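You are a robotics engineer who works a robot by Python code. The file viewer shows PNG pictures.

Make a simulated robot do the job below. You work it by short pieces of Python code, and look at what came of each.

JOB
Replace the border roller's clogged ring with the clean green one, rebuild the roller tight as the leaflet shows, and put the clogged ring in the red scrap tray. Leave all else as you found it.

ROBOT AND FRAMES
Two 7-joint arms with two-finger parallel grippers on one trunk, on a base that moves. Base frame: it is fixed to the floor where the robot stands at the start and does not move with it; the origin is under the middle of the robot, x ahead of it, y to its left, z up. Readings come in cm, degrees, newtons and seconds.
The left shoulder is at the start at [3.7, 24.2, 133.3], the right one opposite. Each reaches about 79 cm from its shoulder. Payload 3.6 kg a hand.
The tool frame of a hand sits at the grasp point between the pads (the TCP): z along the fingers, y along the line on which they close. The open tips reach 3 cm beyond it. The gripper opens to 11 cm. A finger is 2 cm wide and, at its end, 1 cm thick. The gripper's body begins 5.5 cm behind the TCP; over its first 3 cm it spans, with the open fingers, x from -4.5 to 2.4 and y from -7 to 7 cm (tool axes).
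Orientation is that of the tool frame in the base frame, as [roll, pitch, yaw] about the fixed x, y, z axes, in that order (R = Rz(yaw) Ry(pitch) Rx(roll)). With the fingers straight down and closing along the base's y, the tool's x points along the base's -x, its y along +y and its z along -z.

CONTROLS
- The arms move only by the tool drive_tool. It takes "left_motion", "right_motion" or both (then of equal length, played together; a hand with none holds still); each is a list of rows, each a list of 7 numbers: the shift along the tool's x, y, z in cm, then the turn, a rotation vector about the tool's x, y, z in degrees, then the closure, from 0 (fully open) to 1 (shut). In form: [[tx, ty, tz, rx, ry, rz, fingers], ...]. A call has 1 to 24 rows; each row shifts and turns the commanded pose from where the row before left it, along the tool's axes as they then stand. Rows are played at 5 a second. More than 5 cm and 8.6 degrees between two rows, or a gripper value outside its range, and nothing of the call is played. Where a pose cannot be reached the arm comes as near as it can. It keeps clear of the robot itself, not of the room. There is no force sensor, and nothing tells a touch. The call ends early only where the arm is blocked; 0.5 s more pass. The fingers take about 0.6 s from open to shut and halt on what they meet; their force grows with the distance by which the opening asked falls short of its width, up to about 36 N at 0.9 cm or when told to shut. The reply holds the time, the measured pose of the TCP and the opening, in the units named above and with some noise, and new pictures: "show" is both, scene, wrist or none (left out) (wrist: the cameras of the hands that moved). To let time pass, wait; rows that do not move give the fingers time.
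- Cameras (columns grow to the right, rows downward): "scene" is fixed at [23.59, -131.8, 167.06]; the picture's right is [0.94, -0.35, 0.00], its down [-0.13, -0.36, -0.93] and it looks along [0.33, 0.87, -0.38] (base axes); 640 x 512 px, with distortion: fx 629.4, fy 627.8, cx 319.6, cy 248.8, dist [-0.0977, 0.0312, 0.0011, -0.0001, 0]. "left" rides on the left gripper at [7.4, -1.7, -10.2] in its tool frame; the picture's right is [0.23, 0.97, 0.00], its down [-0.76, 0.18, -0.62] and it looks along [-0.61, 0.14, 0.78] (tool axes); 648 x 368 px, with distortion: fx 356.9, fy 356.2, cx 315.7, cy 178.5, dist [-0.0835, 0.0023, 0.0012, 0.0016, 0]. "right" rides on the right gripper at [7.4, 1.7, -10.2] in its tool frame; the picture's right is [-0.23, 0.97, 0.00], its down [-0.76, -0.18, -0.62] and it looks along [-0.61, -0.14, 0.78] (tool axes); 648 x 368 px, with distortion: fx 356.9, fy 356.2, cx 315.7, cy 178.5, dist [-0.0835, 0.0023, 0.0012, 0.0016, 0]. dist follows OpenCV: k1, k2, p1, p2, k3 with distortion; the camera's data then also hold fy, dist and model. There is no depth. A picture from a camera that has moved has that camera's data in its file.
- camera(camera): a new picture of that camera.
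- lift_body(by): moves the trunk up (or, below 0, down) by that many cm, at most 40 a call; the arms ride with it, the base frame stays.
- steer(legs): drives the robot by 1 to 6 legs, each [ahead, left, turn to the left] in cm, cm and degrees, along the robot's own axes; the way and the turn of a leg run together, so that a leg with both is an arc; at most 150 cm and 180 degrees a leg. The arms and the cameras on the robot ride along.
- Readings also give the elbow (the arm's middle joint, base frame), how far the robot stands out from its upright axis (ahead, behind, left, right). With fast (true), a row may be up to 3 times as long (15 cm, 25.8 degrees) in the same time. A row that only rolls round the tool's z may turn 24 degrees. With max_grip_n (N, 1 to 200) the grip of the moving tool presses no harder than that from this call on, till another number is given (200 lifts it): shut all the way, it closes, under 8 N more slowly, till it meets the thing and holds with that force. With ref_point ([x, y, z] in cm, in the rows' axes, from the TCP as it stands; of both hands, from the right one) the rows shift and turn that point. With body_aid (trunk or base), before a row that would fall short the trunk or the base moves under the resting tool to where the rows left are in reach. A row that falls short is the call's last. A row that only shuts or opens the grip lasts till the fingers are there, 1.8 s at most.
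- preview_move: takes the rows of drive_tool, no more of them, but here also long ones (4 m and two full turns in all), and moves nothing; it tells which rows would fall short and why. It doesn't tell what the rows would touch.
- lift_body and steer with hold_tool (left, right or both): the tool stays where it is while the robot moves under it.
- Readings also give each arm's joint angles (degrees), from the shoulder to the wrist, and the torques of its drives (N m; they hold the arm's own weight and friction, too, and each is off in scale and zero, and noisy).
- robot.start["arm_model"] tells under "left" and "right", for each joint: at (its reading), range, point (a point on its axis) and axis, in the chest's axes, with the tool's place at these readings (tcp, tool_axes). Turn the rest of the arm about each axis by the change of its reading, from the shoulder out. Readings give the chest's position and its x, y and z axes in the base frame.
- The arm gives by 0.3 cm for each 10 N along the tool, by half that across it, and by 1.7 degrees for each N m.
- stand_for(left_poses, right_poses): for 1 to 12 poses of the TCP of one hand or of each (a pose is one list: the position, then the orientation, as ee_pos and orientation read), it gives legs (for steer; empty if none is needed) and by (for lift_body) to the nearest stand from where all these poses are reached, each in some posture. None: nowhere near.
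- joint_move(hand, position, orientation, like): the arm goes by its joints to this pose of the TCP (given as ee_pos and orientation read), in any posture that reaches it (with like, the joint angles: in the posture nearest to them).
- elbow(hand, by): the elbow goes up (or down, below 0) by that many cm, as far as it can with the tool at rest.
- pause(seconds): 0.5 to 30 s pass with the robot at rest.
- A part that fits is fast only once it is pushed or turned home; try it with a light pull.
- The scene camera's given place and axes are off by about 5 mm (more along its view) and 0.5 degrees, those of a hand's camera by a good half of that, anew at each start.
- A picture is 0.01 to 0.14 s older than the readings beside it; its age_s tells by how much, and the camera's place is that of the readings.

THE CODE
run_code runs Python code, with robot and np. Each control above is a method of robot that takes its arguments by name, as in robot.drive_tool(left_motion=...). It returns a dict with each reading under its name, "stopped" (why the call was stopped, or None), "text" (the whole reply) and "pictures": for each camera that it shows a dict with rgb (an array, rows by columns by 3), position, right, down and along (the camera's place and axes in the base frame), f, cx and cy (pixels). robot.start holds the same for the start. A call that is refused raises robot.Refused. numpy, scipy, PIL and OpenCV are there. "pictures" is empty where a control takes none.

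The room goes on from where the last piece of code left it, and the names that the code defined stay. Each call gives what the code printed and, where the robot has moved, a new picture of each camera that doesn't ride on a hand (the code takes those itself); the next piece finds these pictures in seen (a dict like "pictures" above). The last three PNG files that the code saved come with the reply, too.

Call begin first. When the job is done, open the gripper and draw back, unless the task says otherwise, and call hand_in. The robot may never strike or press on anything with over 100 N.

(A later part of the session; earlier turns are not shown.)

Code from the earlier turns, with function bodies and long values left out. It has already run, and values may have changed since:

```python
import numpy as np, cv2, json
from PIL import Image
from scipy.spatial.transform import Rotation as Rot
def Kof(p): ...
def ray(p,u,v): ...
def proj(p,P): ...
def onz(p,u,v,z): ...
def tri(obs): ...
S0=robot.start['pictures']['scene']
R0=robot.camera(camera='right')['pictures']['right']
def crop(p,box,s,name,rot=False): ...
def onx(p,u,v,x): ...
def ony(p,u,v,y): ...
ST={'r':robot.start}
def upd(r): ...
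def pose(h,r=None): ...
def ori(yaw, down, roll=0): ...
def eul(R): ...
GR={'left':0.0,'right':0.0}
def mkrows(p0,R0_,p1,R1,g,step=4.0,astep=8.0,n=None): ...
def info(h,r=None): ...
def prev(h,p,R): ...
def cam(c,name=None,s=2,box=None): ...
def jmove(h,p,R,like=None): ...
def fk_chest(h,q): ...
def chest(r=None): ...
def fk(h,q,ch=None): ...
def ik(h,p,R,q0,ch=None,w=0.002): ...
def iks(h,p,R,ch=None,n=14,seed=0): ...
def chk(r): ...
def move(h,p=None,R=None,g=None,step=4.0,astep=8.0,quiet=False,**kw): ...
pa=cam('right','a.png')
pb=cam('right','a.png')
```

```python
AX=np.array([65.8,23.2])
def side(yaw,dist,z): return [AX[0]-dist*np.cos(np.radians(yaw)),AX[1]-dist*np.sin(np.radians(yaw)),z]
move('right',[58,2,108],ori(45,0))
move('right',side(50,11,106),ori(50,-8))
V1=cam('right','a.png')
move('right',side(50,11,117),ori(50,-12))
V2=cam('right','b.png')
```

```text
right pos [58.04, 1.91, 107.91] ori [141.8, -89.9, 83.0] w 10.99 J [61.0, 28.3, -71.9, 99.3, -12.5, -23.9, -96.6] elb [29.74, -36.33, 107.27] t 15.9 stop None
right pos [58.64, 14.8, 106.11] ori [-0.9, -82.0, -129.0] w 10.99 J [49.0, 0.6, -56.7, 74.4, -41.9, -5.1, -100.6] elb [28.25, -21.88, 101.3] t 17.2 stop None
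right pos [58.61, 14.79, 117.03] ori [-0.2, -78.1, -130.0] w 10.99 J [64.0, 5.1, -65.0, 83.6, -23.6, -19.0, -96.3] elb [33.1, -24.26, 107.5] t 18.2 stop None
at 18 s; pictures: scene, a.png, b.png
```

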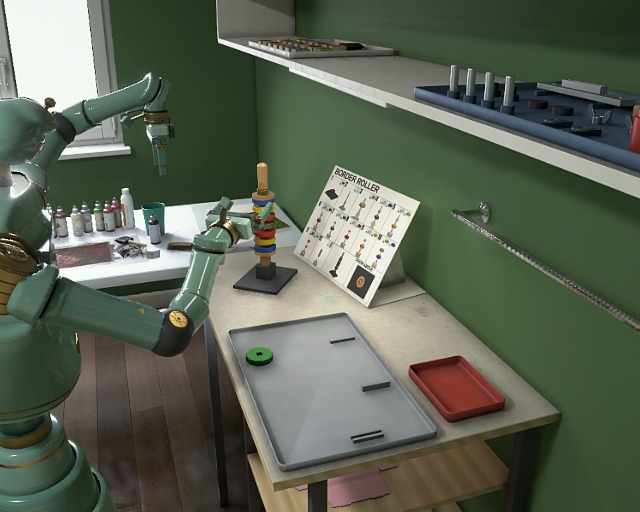

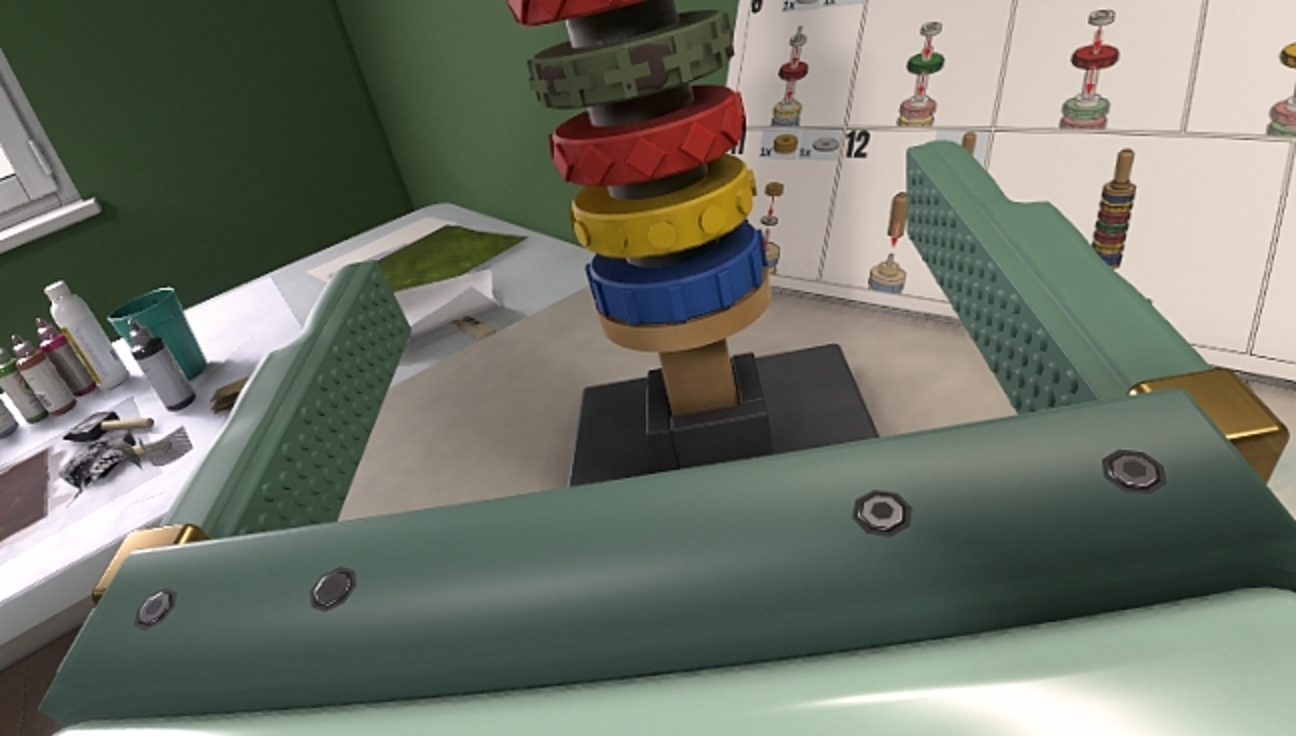

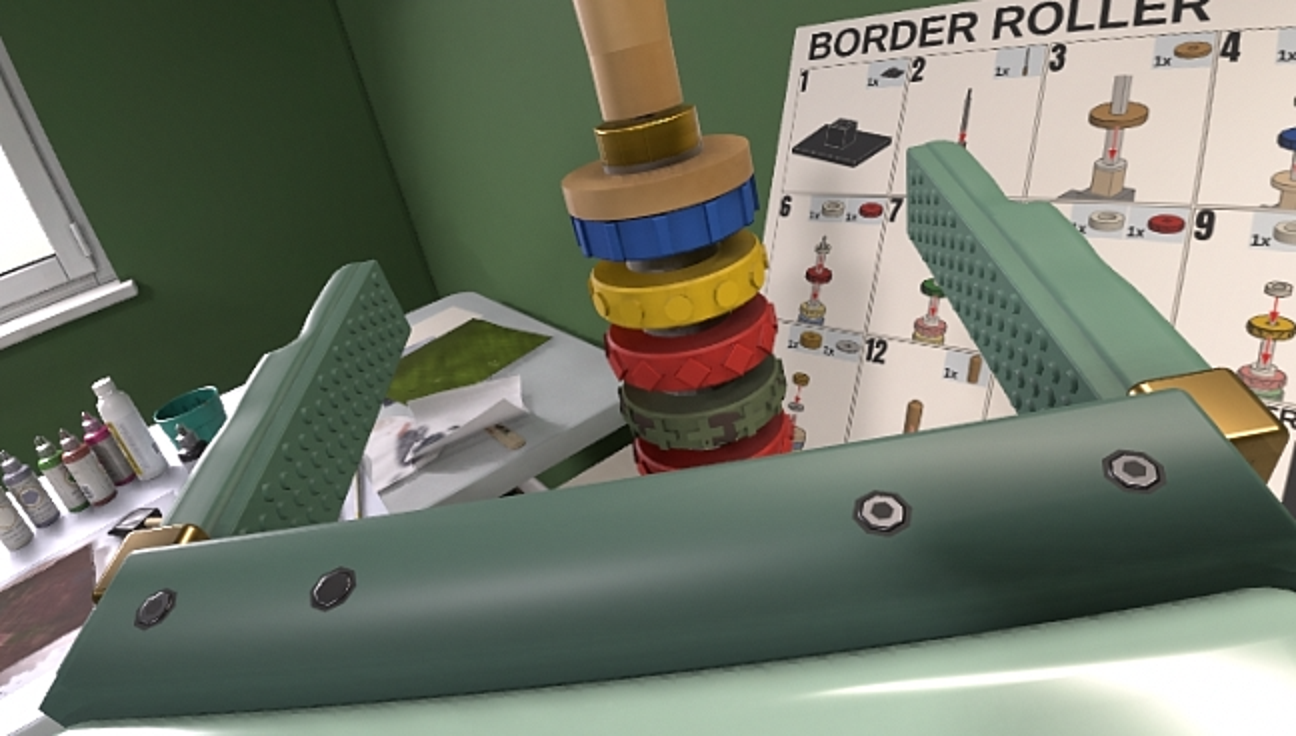

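```python
from PIL import ImageDraw
def plane_img(p,O,U,V,ur,vr,s=50,grid=1.0,lab=True):
    us=np.arange(ur[0],ur[1],1/s); vs=np.arange(vr[1],vr[0],-1/s)
    uu,vv=np.meshgrid(us,vs)
    P=np.array(O)[None,None]+uu[...,None]*np.array(U)+vv[...,None]*np.array(V)
    M=np.array([p['right'],p['down'],p['along']]);Q=(P-np.array(p['position']))@M.T
    x=Q[...,0]/Q[...,2];y=Q[...,1]/Q[...,2];r2=x*x+y*y;k1,k2,p1,p2,k3=p['dist']
    f=1+k1*r2+k2*r2*r2
    xd=x*f+2*p1*x*y+p2*(r2+2*x*x);yd=y*f+p1*(r2+2*y*y)+2*p2*x*y
    mx=(p['f']*xd+p['cx']).astype('f4');my=(p['fy']*yd+p['cy']).astype('f4')
    bad=(r2>2.5)|(Q[...,2]<0);mx[bad]=-10
    im=Image.fromarray(cv2.remap(p['rgb'],mx,my,cv2.INTER_CUBIC))
    if grid:
        d=ImageDraw.Draw(im,'RGBA')
        for u in np.arange(np.ceil(ur[0]/grid)*grid,ur[1],grid):
            X=(u-ur[0])*s;d.line([(X,0),(X,im.height)],fill=(0,255,255,150 if abs(u)<1e-6 else 60))
            if lab:d.text((X+2,2),'%g'%round(u,2),fill=(255,255,0,255))
        for v in np.arange(np.ceil(vr[0]/grid)*grid,vr[1],grid):
            Y=(vr[1]-v)*s;d.line([(0,Y),(im.width,Y)],fill=(0,255,255,60))
            if lab:d.text((2,Y-11),'%g'%round(v,2),fill=(255,255,0,255))
    return im
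def vview(p,c,zr,w=4.5,s=50,grid=1.0):
    d=np.array(c[:2])-np.array(p['position'][:2]);d/=np.linalg.norm(d)
    U=np.array([d[1],-d[0],0])
    print('view dir',np.degrees(np.arctan2(d[1],d[0])).round(1),'U',U,'cam',np.array(p['position']))
    return plane_img(p,[c[0],c[1],0],U,[0,0,1],(-w,w),zr,s,grid)
def hview(p,c,z,w=5,s=50,grid=1.0):
    # picture: up = +x, left = +y ; labels: u=-(y-cy), v=x-cx
    return plane_img(p,[c[0],c[1],z],[0,-1,0],[1,0,0],(-w,w),(-w,w),s,grid)
def hcat(ims,name):
    W=sum(i.width for i in ims)+6*(len(ims)-1);H=max(i.height for i in ims);o=Image.new('RGB',(W,H));x=0
    for i in ims:o.paste(i,(x,0));x+=i.width+6
    o.save(name)
move('right',side(50,11,123),ori(50,-14))
V3=cam('right')
hcat([vview(V1,AX,(92,114)),vview(V2,AX,(104,126)),vview(V3,AX,(106,128))],'a.png')
```

```text
right pos [58.88, 14.87, 122.96] ori [0.2, -75.8, -130.1] w 10.99 J [71.9, 5.8, -66.3, 84.6, -16.6, -21.9, -94.9] elb [34.75, -24.53, 111.25] t 19.0 stop None
view dir 54.0 U [ 0.81 -0.59  0.  ] cam [ 52.69   5.13 111.9 ]
view dir 53.7 U [ 0.81 -0.59  0.  ] cam [ 52.37   4.91 122.13]
view dir 54.8 U [ 0.82 -0.58  0.  ] cam [ 52.77   4.72 127.58]
at 19 s; pictures: scene, a.png
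```

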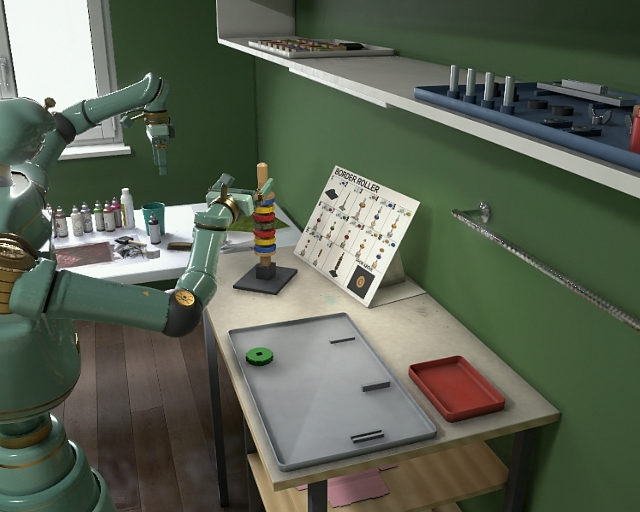

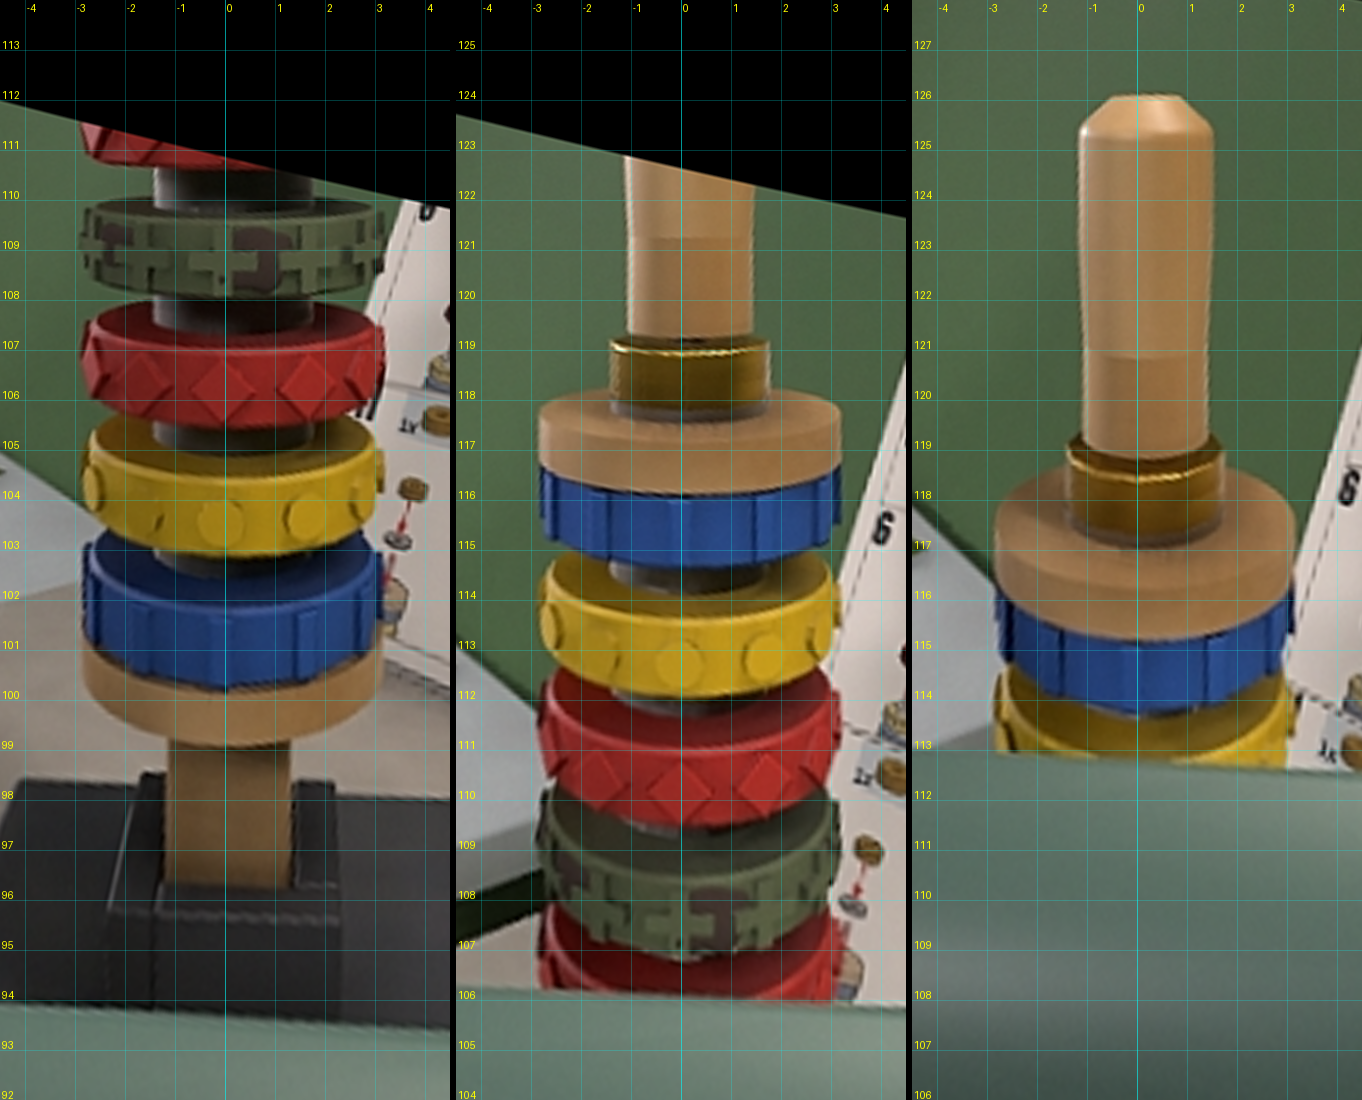

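```python
move('right',[54,2,126],ori(40,-20))
move('right',[56,-4,132],ori(20,-42))
W1=cam('right','a.png')
crop(seen['scene'],(200,0,640,200),3,'b.png')
```

```text
right pos [54.0, 1.9, 126.14] ori [0.0, -70.1, -139.8] w 10.99 J [63.9, 24.9, -59.4, 114.4, -11.6, -39.4, -94.5] elb [31.55, -34.89, 108.76] t 20.2 stop None
right pos [55.88, -4.11, 132.15] ori [0.5, -47.9, -160.5] w 10.99 J [54.2, 14.7, -45.7, 108.2, -51.5, -40.6, -83.9] elb [30.32, -29.82, 104.22] t 21.5 stop None
at 21 s; pictures: scene, a.png, b.png
```

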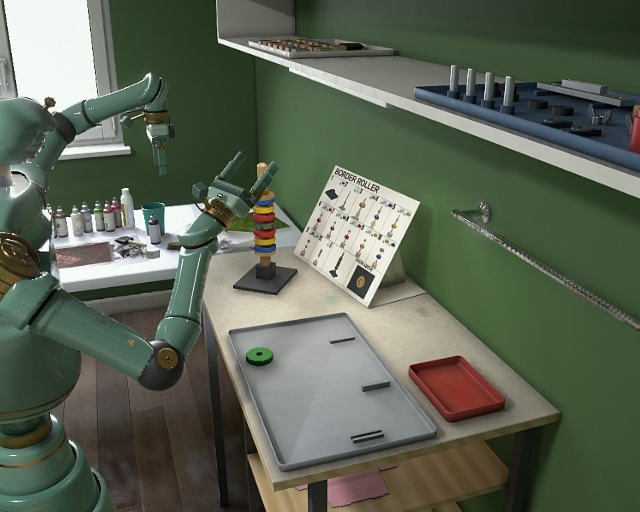

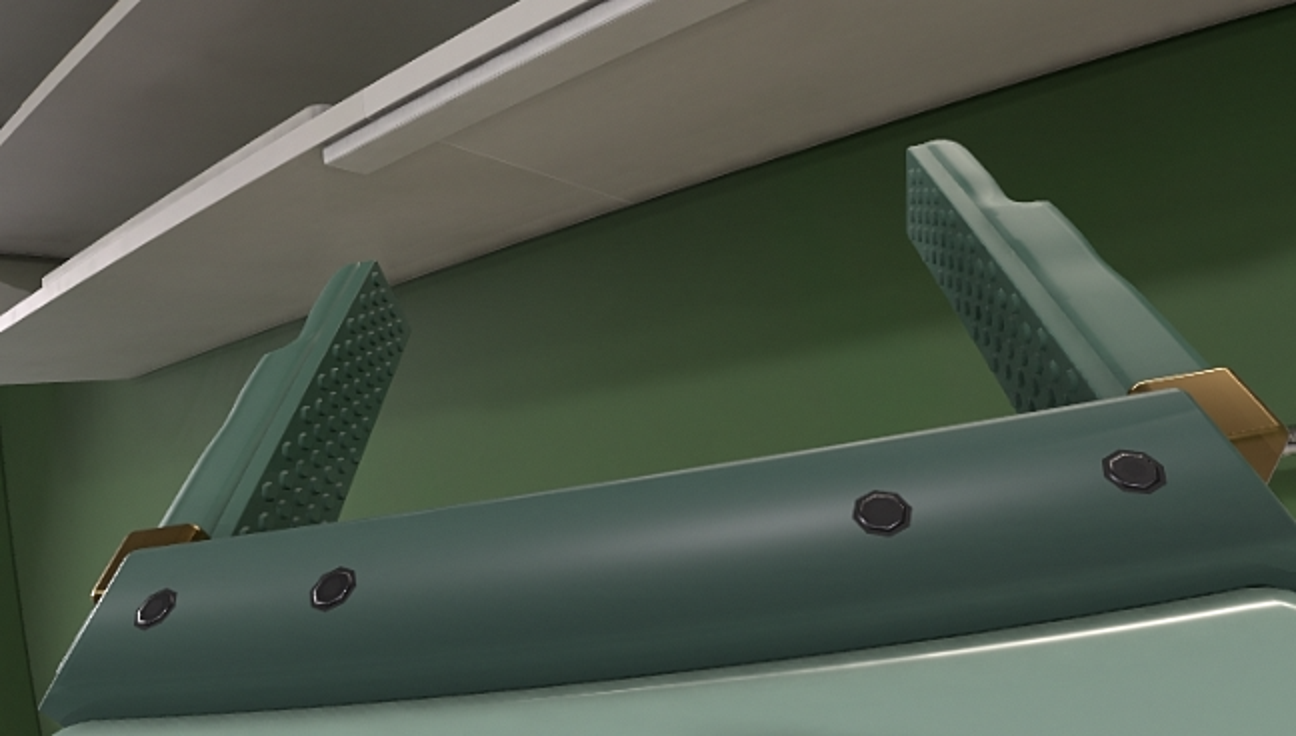

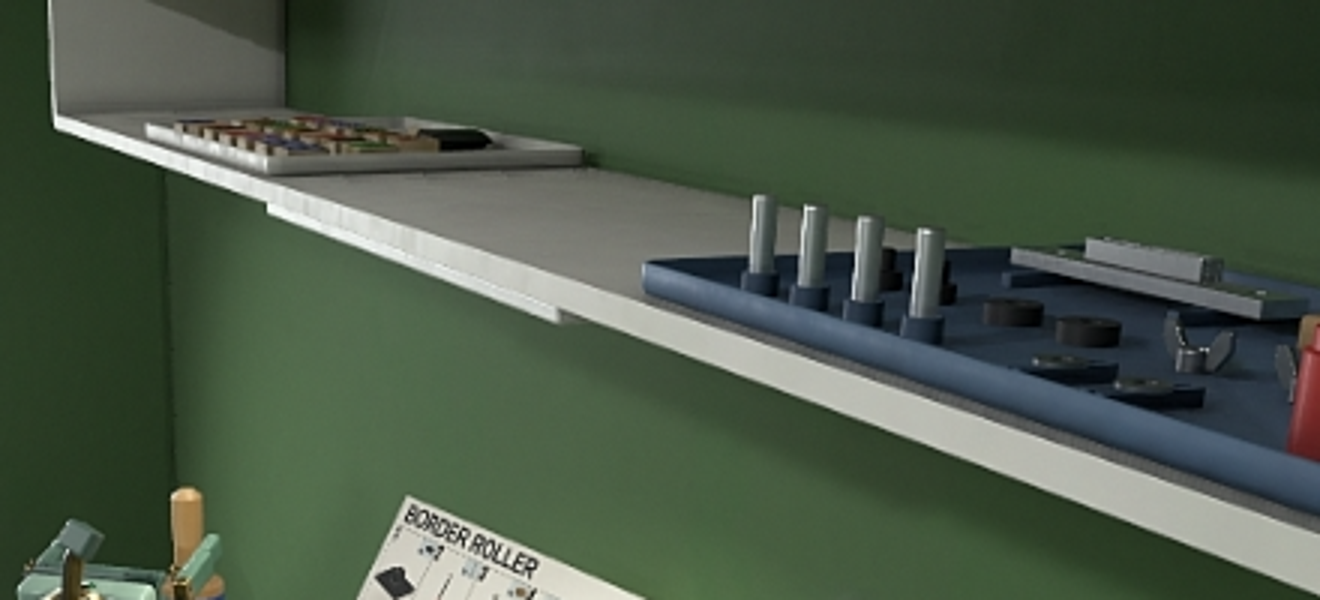

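```python
print('lamp corner',tri([(W1,162.5,81),(S0,200+267/3,211/3)]))
X,_=tri([(W1,162.5,81),(S0,200+267/3,211/3)])
for (u,v) in [(162,71),(290,4),(0,165)]: print(onz(W1,u,v,X[2]+1.2))
def down(yaw):  # fingers down, camera (tool x) toward heading yaw
    return ori(yaw,90)
c0,C0=chest()
for sh,dz in [((10,8),5),((12,8),10)]:
    ch=(c0+np.array([sh[0]-1,sh[1],dz]),Rot.from_euler('y',4.5,degrees=True).as_matrix())
    print('---',sh,dz)
    print('left top');iks('left',[65.9,23.1,123],down(180),ch)
    print('right socket');iks('right',[65.3,22.5,96],ori(50,25),ch)
    print('left side');iks('left',[65.9,23.1,111.5],ori(-40,0),ch)
```

```text
lamp corner (array([ 74.22,  24.8 , 149.01]), [0.14, 0.14])
[ 73.85  24.41 150.21]
[ 73.35   4.9  150.21]
[ 75.22  82.78 150.21]
--- (10, 8) 5
left top
[ 109.   22.  -90.   65.  145. -126.   89.] elbow [ 43.89  40.94 136.04]
[ 102.   21.  -75.   65. -144.  139.  172.] elbow [ 44.67  40.53 132.88]
right socket
[  80.   -0. -118.   69.  159.   25.  105.] elbow [ 44.68 -13.48 119.11]
[  44.   -1.  -59.   69. -163.   32.   -0.] elbow [ 35.85 -13.02 105.25]
[  67.    4.  -96.   69.   10.  -24. -105.] elbow [ 42.38 -15.4  113.35]
[ 30. -15. -30.  69.  37. -43. 163.] elbow [ 30.03  -6.5  102.64]
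left side
[ 56.  54. -72. 107. 119.  15. 119.] elbow [ 31.47  55.81 116.28]
[  24.   32.  -23.  107. -121.   26.  -32.] elbow [ 26.36  47.61 103.61]
[ 50.  53. -64. 107. -44. -11. -68.] elbow [ 30.69  55.37 114.49]
[ 19.  11.  -3. 107.  78. -51. 151.] elbow [25.22 37.87 99.29]
--- (12, 8) 10
left top
[ 105.   26.  -90.   77.  138. -119.   91.] elbow [ 45.6   43.43 138.48]
[ 116.   25. -109.   77. -102.  104. -164.] elbow [ 44.65  42.72 143.09]
[  89.   23.  -64.   77. -159.  146.  172.] elbow [ 46.52  42.05 131.86]
right socket
[  68.    0. -111.   64.  152.   24.   99.] elbow [ 44.41 -13.7  118.58]
[  35.   -5.  -50.   64. -161.   27.  -15.] elbow [ 33.91 -11.   107.51]
[  59.    3.  -94.   64.   -3.  -21. -101.] elbow [ 42.12 -14.67 114.81]
[ 27. -15. -31.  64.  38. -35. 156.] elbow [ 30.36  -6.86 106.59]
left side
[ 34.  48. -52. 106. 112.   7. 117.] elbow [ 29.41  53.94 114.64]
[  19.   35.  -28.  106. -107.   15.  -41.] elbow [ 26.02  49.02 108.55]
[ 13.  18. -10. 106.  84. -37. 140.] elbow [ 24.01  41.5  104.26]
[ 33.  48. -50. 106. -61.  -5. -65.] elbow [ 29.2   53.75 114.27]
[ 38.  50. -58. 106. -71. -11. -48.] elbow [ 30.26  54.62 116.09]
at 21 s; pictures: none, as the robot has not moved
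```

```python
move('right',[52,-10,124],ori(20,0))
move('right',[46,-12,112],ori(10,60))
W2=cam('right','a.png')
print(ST['r']['stands out'])
```

```text
right pos [51.98, -9.78, 123.67] ori [-80.3, -89.6, -79.9] w 10.99 J [56.1, 32.7, -44.2, 133.1, 26.6, -80.7, -106.2] elb [28.17, -39.16, 107.04] t 23.1 stop None
right pos [46.01, -12.02, 112.06] ori [-179.9, -30.0, 9.8] w 10.99 J [74.6, 31.9, -54.5, 125.0, 110.8, -140.3, -62.0] elb [32.17, -38.59, 114.47] t 25.1 stop None
[49.4, 27.0, 58.6, 46.0]
at 25 s; pictures: scene, a.png
```

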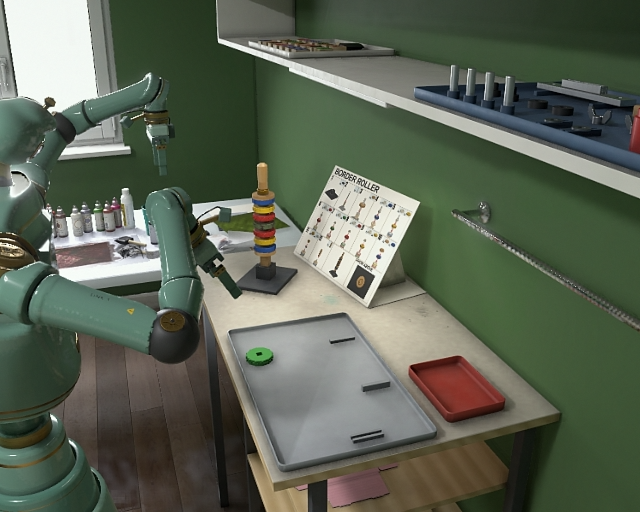

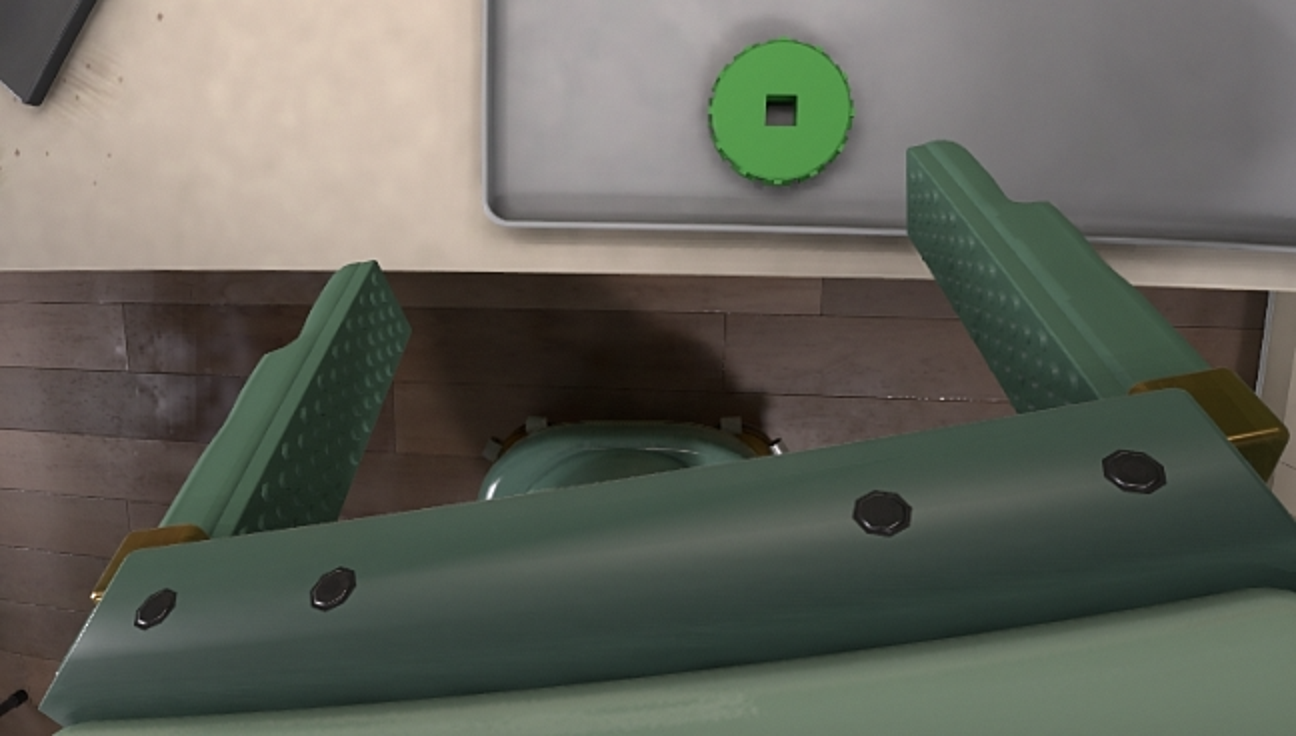

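```python
print('base front',onz(W2,320,210,8),onz(W2,320,210,25),'table edge',onz(W2,200,135,91.5))
g=onz(W2,390.5,55,93.3);print('green',g, tri([(W2,390.5,55),(R0,260,69),(S0,259.5,354)]))
hview(W2,g,93.3,4,100).save('a.png')
move('right',[46,-14,116],ori(15,35))
r=upd(robot.lift_body(by=7));chk(r)
r=upd(robot.steer(legs=[[10,8,0]]));chk(r);print(r['text'])
```

```text
base front [17.88 -0.71  8.  ] [22.2  -2.57 25.  ] table edge [46.61  1.75 91.5 ]
green [ 52.95 -16.32  93.3 ] (array([ 52.95, -16.31,  93.45]), [0.03, 0.1, 0.13])
right pos [46.06, -14.07, 116.15] ori [179.9, -54.8, 15.1] w 10.99 J [57.7, 33.4, -37.7, 140.0, 80.8, -130.1, -84.6] elb [28.46, -39.63, 108.15] t 26.5 stop None
clock: 30.2
left_ee_pos: [51.91, 50.03, 132.01]
left_orientation: [-180.0, 0.2, 179.9]
left_gripper_width: 10.99
left_joint angles: [145.5, 62.8, -121.4, 90.2, 162.0, -134.4, 74.1]
left_joint torques: [11.05, -7.41, 6.65, -2.93, 0.04, 0.03, 0.06]
left_elbow: [25.49, 58.76, 142.13]
right_ee_pos: [55.9, -6.14, 123.25]
right_orientation: [-180.0, -54.8, 14.9]
right_gripper_width: 10.99
right_joint angles: [76.3, 46.7, -61.6, 136.7, 75.4, -106.1, -82.1]
right_joint torques: [10.93, 0.82, 5.63, -0.17, -0.65, -0.12, 0.04]
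right_elbow: [36.8, -36.81, 124.33]
trunk travel left (down, up): [-41.5, 34.8]
robot x, y, heading: [9.85, 8.16, -0.2]
stands out: [50.6, 32.2, 57.8, 52.4]
chest position: [12.25, 8.11, 130.13]
chest axes: [[0.9979, -0.0033, -0.0643], [0.0033, 1.0, 0.0001], [0.0643, -0.0003, 0.9979]]
at 30 s; pictures: scene, a.png
```

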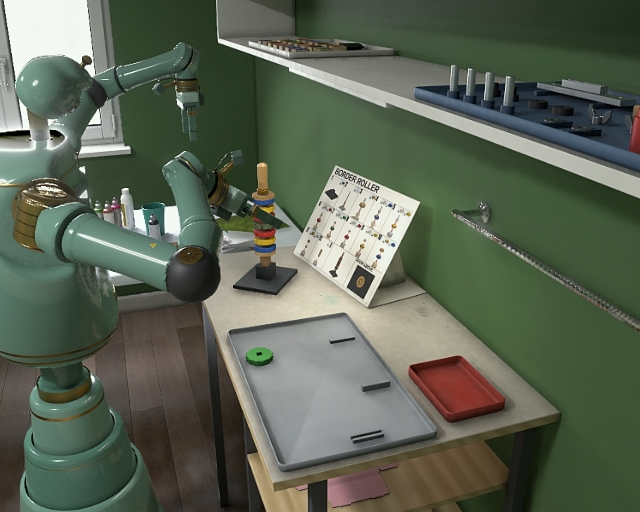

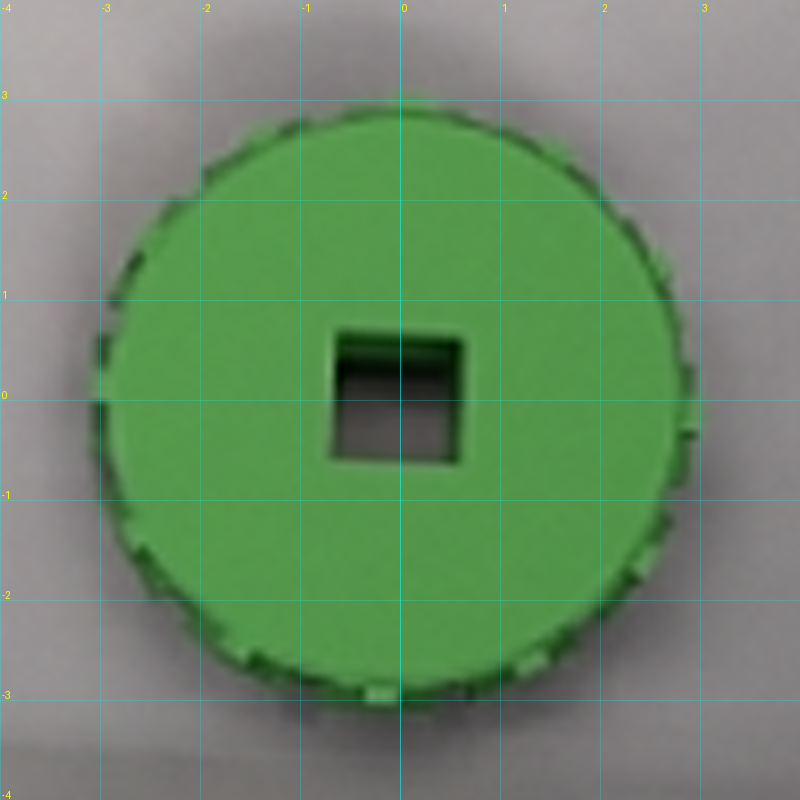

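```python
move('left',[60,36,131],down(180))
A1=cam('left')
move('left',[64,24,130.5],down(180))
A2=cam('left','b.png')
crop(A1,(0,0,648,368),2,'a.png')
```

```text
left pos [59.69, 35.95, 130.96] ori [-180.0, 0.1, 179.9] w 10.99 J [132.9, 40.0, -115.4, 80.1, 158.9, -119.4, 75.7] elb [35.11, 50.25, 145.28] t 31.8 stop None
left pos [64.4, 23.99, 130.49] ori [179.8, -0.3, 179.9] w 10.99 J [125.0, 19.5, -110.2, 62.2, 160.5, -119.3, 79.7] elb [40.85, 39.85, 144.7] t 33.2 stop None
at 33 s; pictures: scene, b.png, a.png
```

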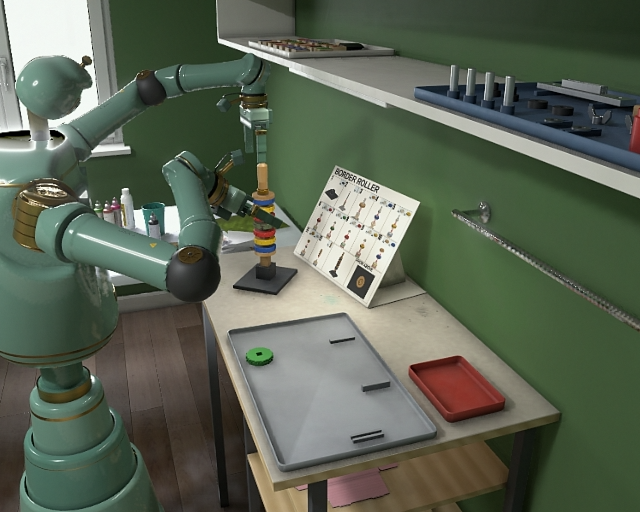

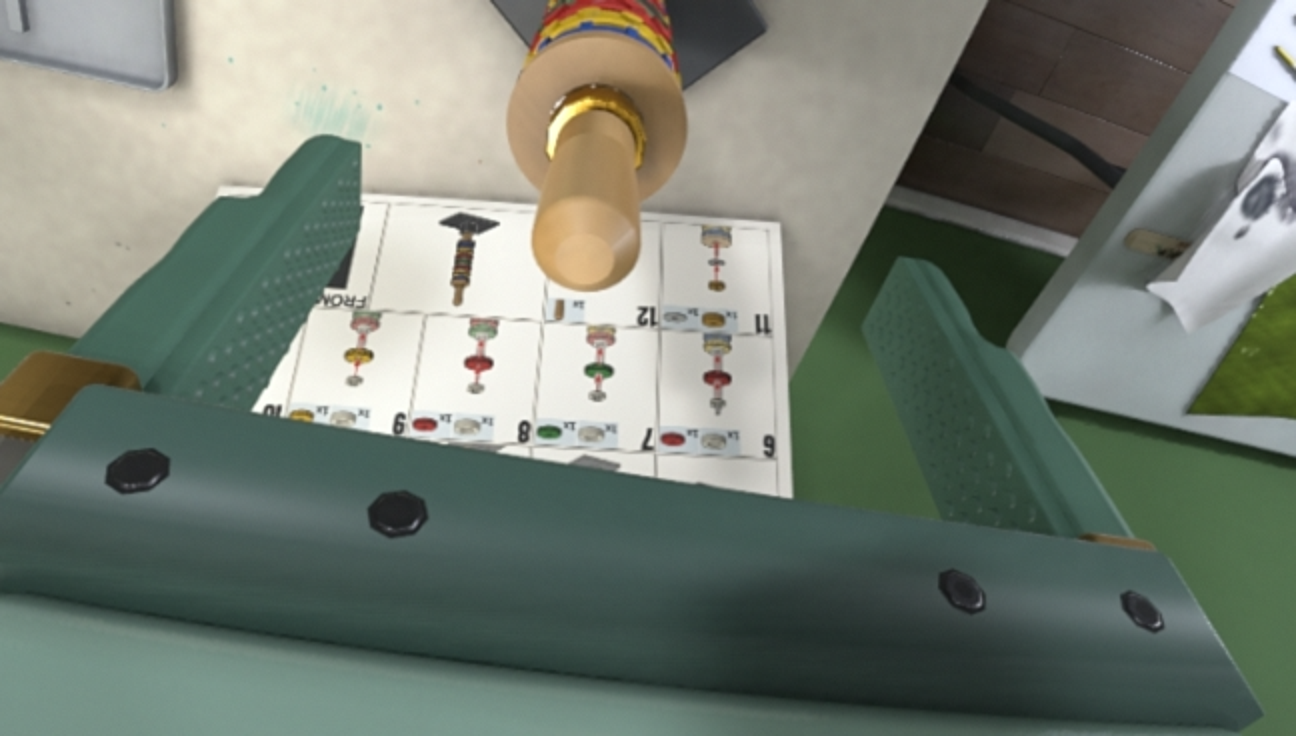

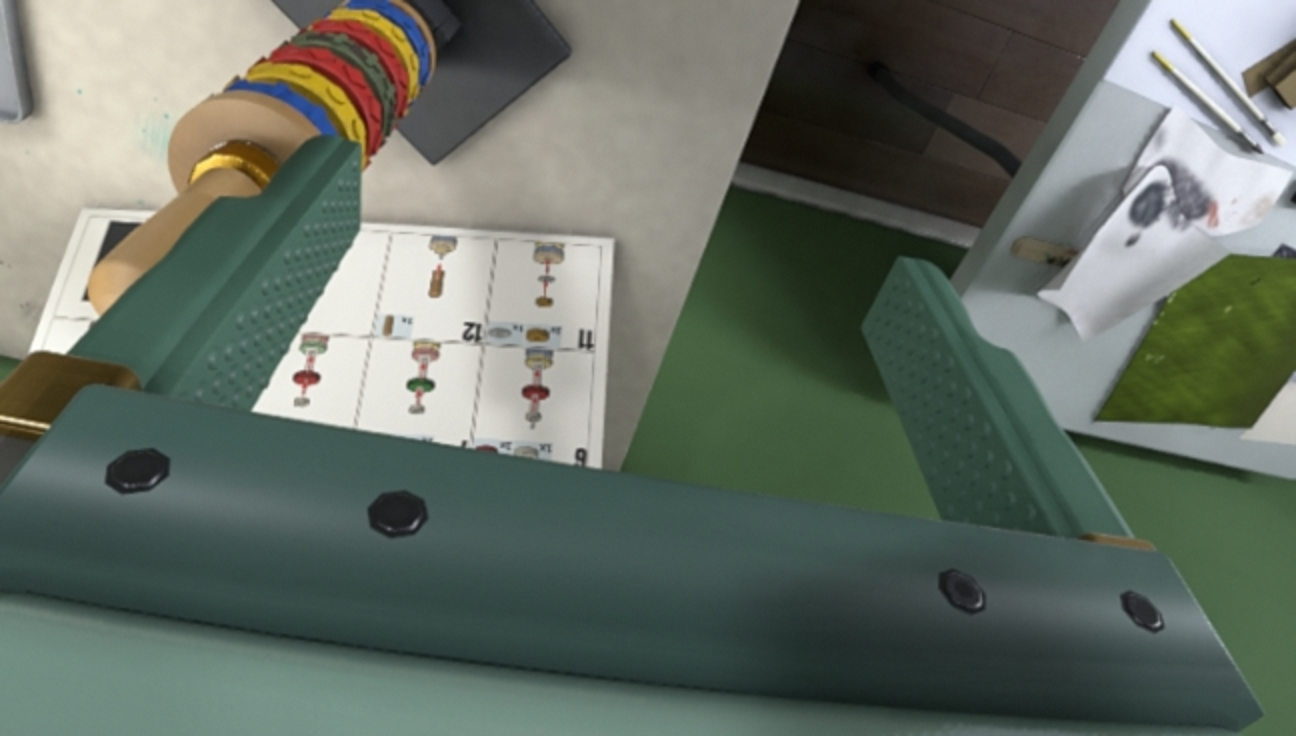

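```python
for i in range(6):
    r=upd(robot.pause(seconds=0.5)); print(r['left_ee_pos'],r['left_orientation'],r['right_ee_pos'],r['chest position'],r['left_joint torques'])
for i in range(4):
    r=robot.camera(camera='left'); print(r['pictures']['left']['position'],np.round(r['pictures']['left']['along']*100,2))
print(r.keys())
```

```text
[64.42, 24.06, 130.52] [179.8, -0.3, 179.9] [56.04, -6.03, 123.25] [12.44, 8.11, 130.21] [17.43, 0.1, 5.69, -3.72, 0.08, 0.07, 0.04]
[64.43, 24.05, 130.51] [179.8, -0.3, 179.9] [56.04, -6.06, 123.16] [12.45, 8.1, 130.21] [17.43, -0.34, 5.6, -3.84, 0.09, 0.03, 0.05]
[64.43, 24.04, 130.51] [179.8, -0.3, 179.9] [56.04, -6.07, 123.16] [12.45, 8.09, 130.21] [17.55, -0.31, 5.78, -3.89, 0.09, 0.03, 0.05]
[64.43, 24.04, 130.51] [179.8, -0.3, 179.9] [56.05, -6.07, 123.16] [12.45, 8.09, 130.21] [17.54, -0.14, 5.63, -3.93, 0.09, 0.01, 0.05]
[64.43, 24.04, 130.51] [179.8, -0.3, 179.9] [56.05, -6.07, 123.16] [12.45, 8.09, 130.21] [17.52, -0.26, 5.63, -3.83, 0.07, 0.03, 0.04]
[64.43, 24.04, 130.51] [179.8, -0.3, 179.9] [56.05, -6.07, 123.16] [12.45, 8.09, 130.21] [17.57, -0.13, 5.68, -3.84, 0.08, 0.02, 0.05]
[ 57.11  22.21 140.71] [ 60.3   14.12 -78.51]
[ 57.11  22.21 140.71] [ 60.3   14.12 -78.51]
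[ 57.11  22.21 140.71] [ 60.3   14.12 -78.51]
[ 57.11  22.21 140.71] [ 60.3   14.12 -78.51]
dict_keys(['stopped', 'text', 'taken', 'pictures'])
at 36 s; pictures: scene
```

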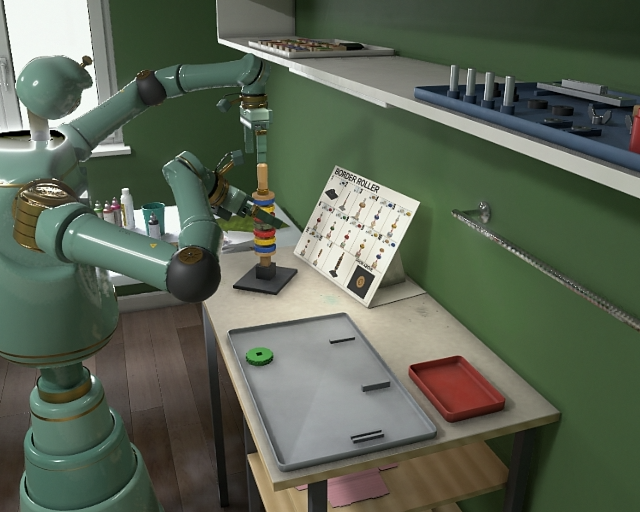

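```python
def settle(t=0.5): return upd(robot.pause(seconds=t))
def perr(h,p,R):
    p0,R0_=pose(h); return np.array(p)-p0, np.degrees(Rot.from_matrix(R@R0_.T).as_rotvec())
def fine(h,p,R,tol=0.05,atol=0.25,it=3,quiet=False,**kw):
    p=np.array(p,float)
    e,a=perr(h,p,R)
    if np.linalg.norm(e)>0.8 or np.linalg.norm(a)>2: move(h,p,R,quiet=True,**kw)
    for k in range(it):
        settle();e,a=perr(h,p,R)
        if np.linalg.norm(e)<tol and np.linalg.norm(a)<atol: break
        if np.linalg.norm(e)>1.5 or np.linalg.norm(a)>4: print('big error, no correction');break
        move(h,p,R,quiet=True)
    else:
        settle();e,a=perr(h,p,R)
    if not quiet: print(h,'at',pose(h)[0],'err',e,a,'J',ST['r'][h+'_joint angles'],'w',ST['r'][h+'_gripper_width'])
def roll(h,deg,step=20,dz=0.0,**kw):
    n=int(np.ceil(abs(deg)/step))
    rows=[[0,0,dz/n,0,0,deg/n,GR[h]]]*n
    for i in range(0,n,24):
        r=upd(robot.drive_tool(**{h+'_motion':rows[i:i+24]},**kw));chk(r)
        if r['stopped']: print('STOP',r['stopped']);break
    return r
CAL=[]
P=[65.9,23.1,130.3]
fine('left',P,down(180));CAL.append((cam('left'),pose('left')))
for y in (90,0):
    roll('left',90);fine('left',P,down(y));CAL.append((cam('left'),pose('left')))
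roll('left',-260);fine('left',P,down(260));CAL.append((cam('left'),pose('left')))
hcat([hview(c[0],P,126,2,80,0.5) for c in CAL],'a.png')
hcat([hview(c[0],P,117.8,4,40,1) for c in CAL],'b.png')
```

```text
left at [ 65.99  23.07 130.37] err [-0.09  0.03 -0.07] [-0.4 -0.2  0.1] J [122.4, 15.9, -107.8, 55.4, 159.8, -122.4, 79.5] w 10.99
left at [ 65.83  23.2  130.37] err [ 0.07 -0.1  -0.07] [-0.2 -0.3 -0. ] J [111.1, 17.3, -82.5, 55.9, 152.5, -141.9, 6.4] w 10.99
left at [ 65.78  23.1  130.26] err [0.12 0.   0.04] [-0.2  0.3  0.3] J [108.4, 17.3, -77.4, 57.0, 151.0, -145.7, -80.2] w 10.99
left at [ 66.01  23.11 130.31] err [-0.11 -0.01 -0.01] [0.02 0.1  0.1 ] J [124.3, 15.9, -112.7, 56.4, 161.1, -117.6, 156.0] w 10.99
at 58 s; pictures: scene, a.png, b.png
```

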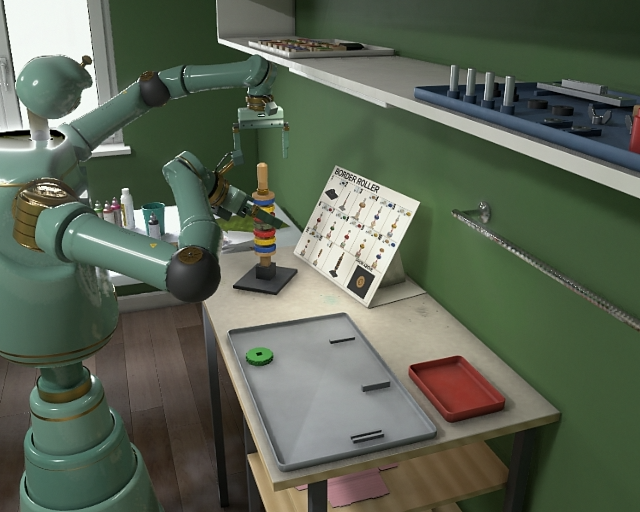

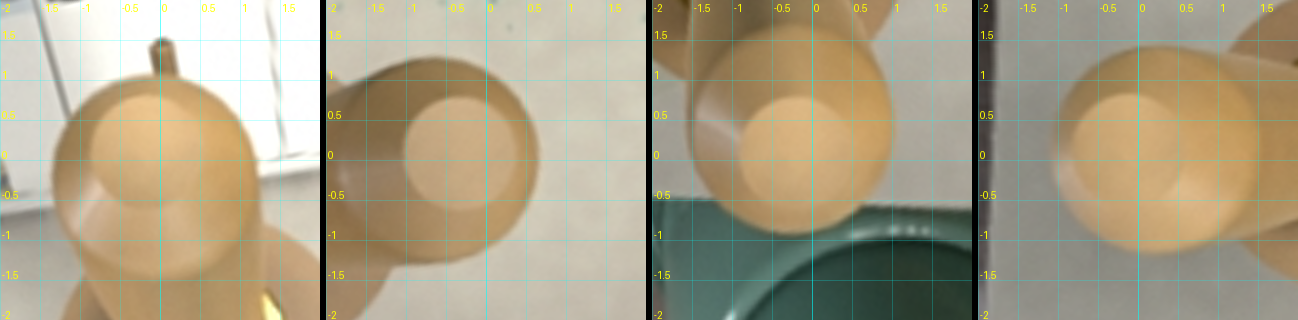

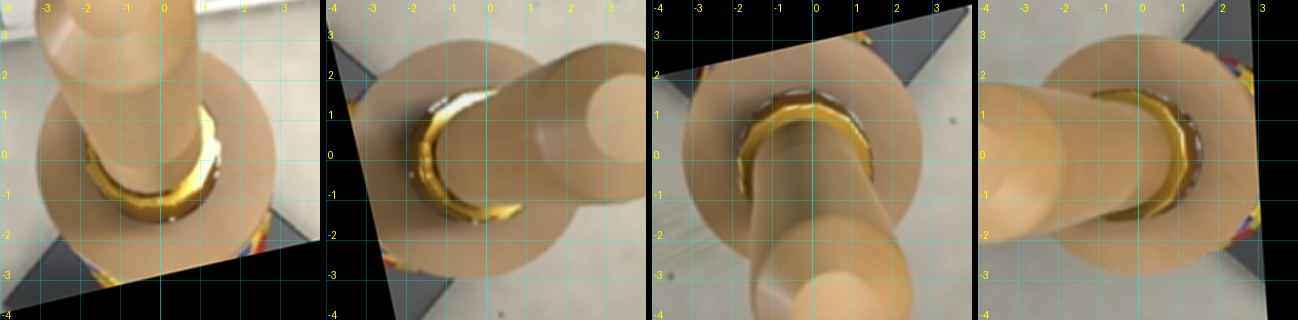

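```python
AX=np.array([66.0,23.28])
Rs=ori(50,25)
PS=np.array(side(50,1.0,95.9))
pre=PS-Rs[:,2]*7
prev('right',pre,Rs)
move('right',[54,4,108],ori(45,25))
fine('right',pre,Rs,it=1)
info('right')
B1=cam('right','a.png')
```

```text
every row is in reach
right pos [54.15, 4.05, 107.99] ori [179.5, -65.1, 45.4] w 10.99 J [51.2, 43.5, -72.9, 127.1, 28.1, -51.5, -117.8] elb [32.77, -35.48, 114.18] t 59.8 stop None
right at [61.32 17.57 98.93] err [-0.04  0.08 -0.07] [-0.03 -0.19  0.14] J [53.0, 15.1, -79.4, 87.5, 20.7, -33.6, -127.3] w 10.99
right pos [61.32, 17.57, 98.93] ori [-179.6, -64.9, 49.5] w 10.99 J [53.0, 15.1, -79.4, 87.5, 20.7, -33.6, -127.3] elb [37.91, -21.7, 110.51] t 62.9 stop None
at 63 s; pictures: scene, a.png
```

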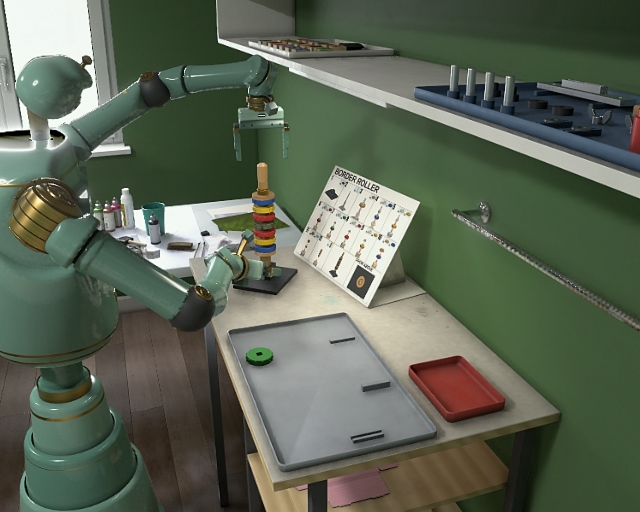

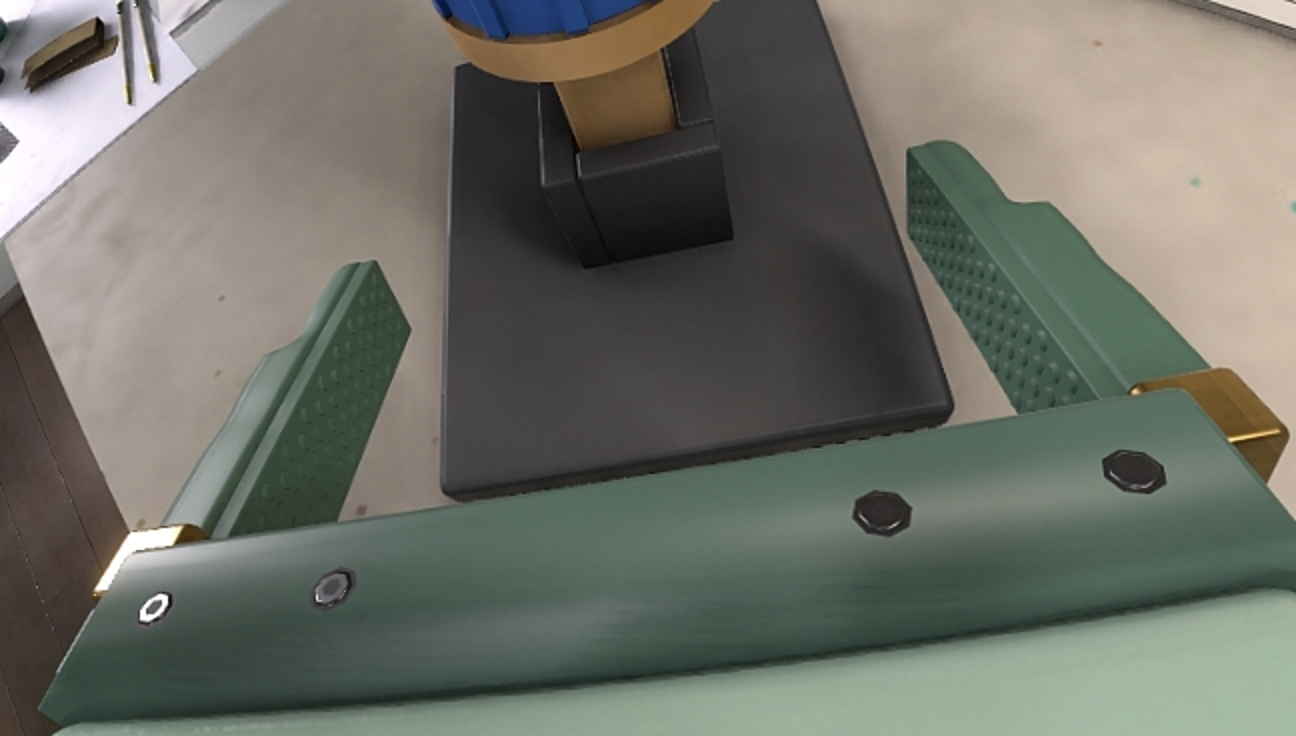

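```python
def loc(P,yaw=50):
    d=np.array(P[:2])-AX;c,s=np.cos(np.radians(yaw)),np.sin(np.radians(yaw));return np.array([d@[c,s],d@[-s,c],P[2]])
for z in (92.6,92.9):
    print(z,[loc(onz(B1,u/2,v/2,z)) for u,v in [(584,267),(733,238),(442,487),(953,408),(455,66)]])
print([loc(onz(B1,u/2,v/2,97.3)) for u,v in [(544,186),(720,146)]])
print(tri([(B1,455/2,66/2),(V1,583/2,389/2),(A2,765/2,29/2)]))
print(tri([(B1,720/2,146/2),(V1,769/2,412/2)]),tri([(B1,544/2,186/2),(V1,648/2,433/2)]))
```

```text
92.6 [array([-1.59,  2.2 , 92.6 ]), array([-1.65, -2.24, 92.6 ]), array([-7.66,  6.61, 92.6 ]), array([-7.81, -6.63, 92.6 ]), array([ 8.71,  6.57, 92.6 ])]
92.9 [array([-1.8 ,  2.14, 92.9 ]), array([-1.86, -2.23, 92.9 ]), array([-7.76,  6.47, 92.9 ]), array([-7.91, -6.55, 92.9 ]), array([ 8.32,  6.42, 92.9 ])]
[array([-2.39,  1.94, 97.3 ]), array([-2.37, -2.22, 97.3 ])]
(array([66.07, 33.17, 93.38]), [0.13, 0.05, 0.08])
(array([66.22, 20.08, 97.24]), [0.0, 0.0]) (array([63.01, 22.83, 97.18]), [0.03, 0.03])
at 63 s; pictures: none, as the robot has not moved
```

```python
Rs=ori(49.4,25)
PS=np.array(side(49.4,1.0,96.3))+0.1*np.array([np.sin(np.radians(50)),-np.cos(np.radians(50)),0])
def gw(w): return float(np.clip(1-w/11.0,0,1))
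def grip(h,g,n=None,wait=2):
    GR[h]=g
    kw={} if n is None else dict(max_grip_n=n)
    r=upd(robot.drive_tool(**{h+'_motion':[[0,0,0,0,0,0,g]]*wait},**kw));chk(r);info(h);return r
move('right',PS,Rs,g=gw(7.5),step=2)
fine('right',PS,Rs,it=2)
cam('right','a.png')
grip('right',gw(5.0))
grip('right',1.0,n=40)
B2=cam('right','b.png')
```

```text
right pos [65.18, 22.4, 96.18] ori [179.4, -65.0, 50.2] w 7.54 J [56.0, 2.3, -82.2, 64.6, 18.8, -22.2, -130.3] elb [39.28, -14.74, 111.15] t 64.3 stop None
right at [65.25 22.46 96.32] err [ 0.18 -0.   -0.02] [ 0.06 -0.39  0.26] J [56.3, 2.1, -82.1, 64.6, 19.4, -22.9, -129.8] w 7.54
right pos [65.32, 22.33, 96.26] ori [-179.4, -64.7, 48.6] w 5.03 J [56.4, 2.3, -82.2, 64.8, 19.5, -23.0, -129.8] elb [39.47, -14.42, 111.34] t 68.6 stop None
right pos [65.25, 22.54, 96.33] ori [-179.7, -64.7, 49.3] w 4.33 J [56.8, 2.4, -82.9, 64.7, 20.0, -22.3, -130.1] elb [39.4, -14.63, 111.64] t 69.5 stop None
at 70 s; pictures: scene, a.png, b.png
```

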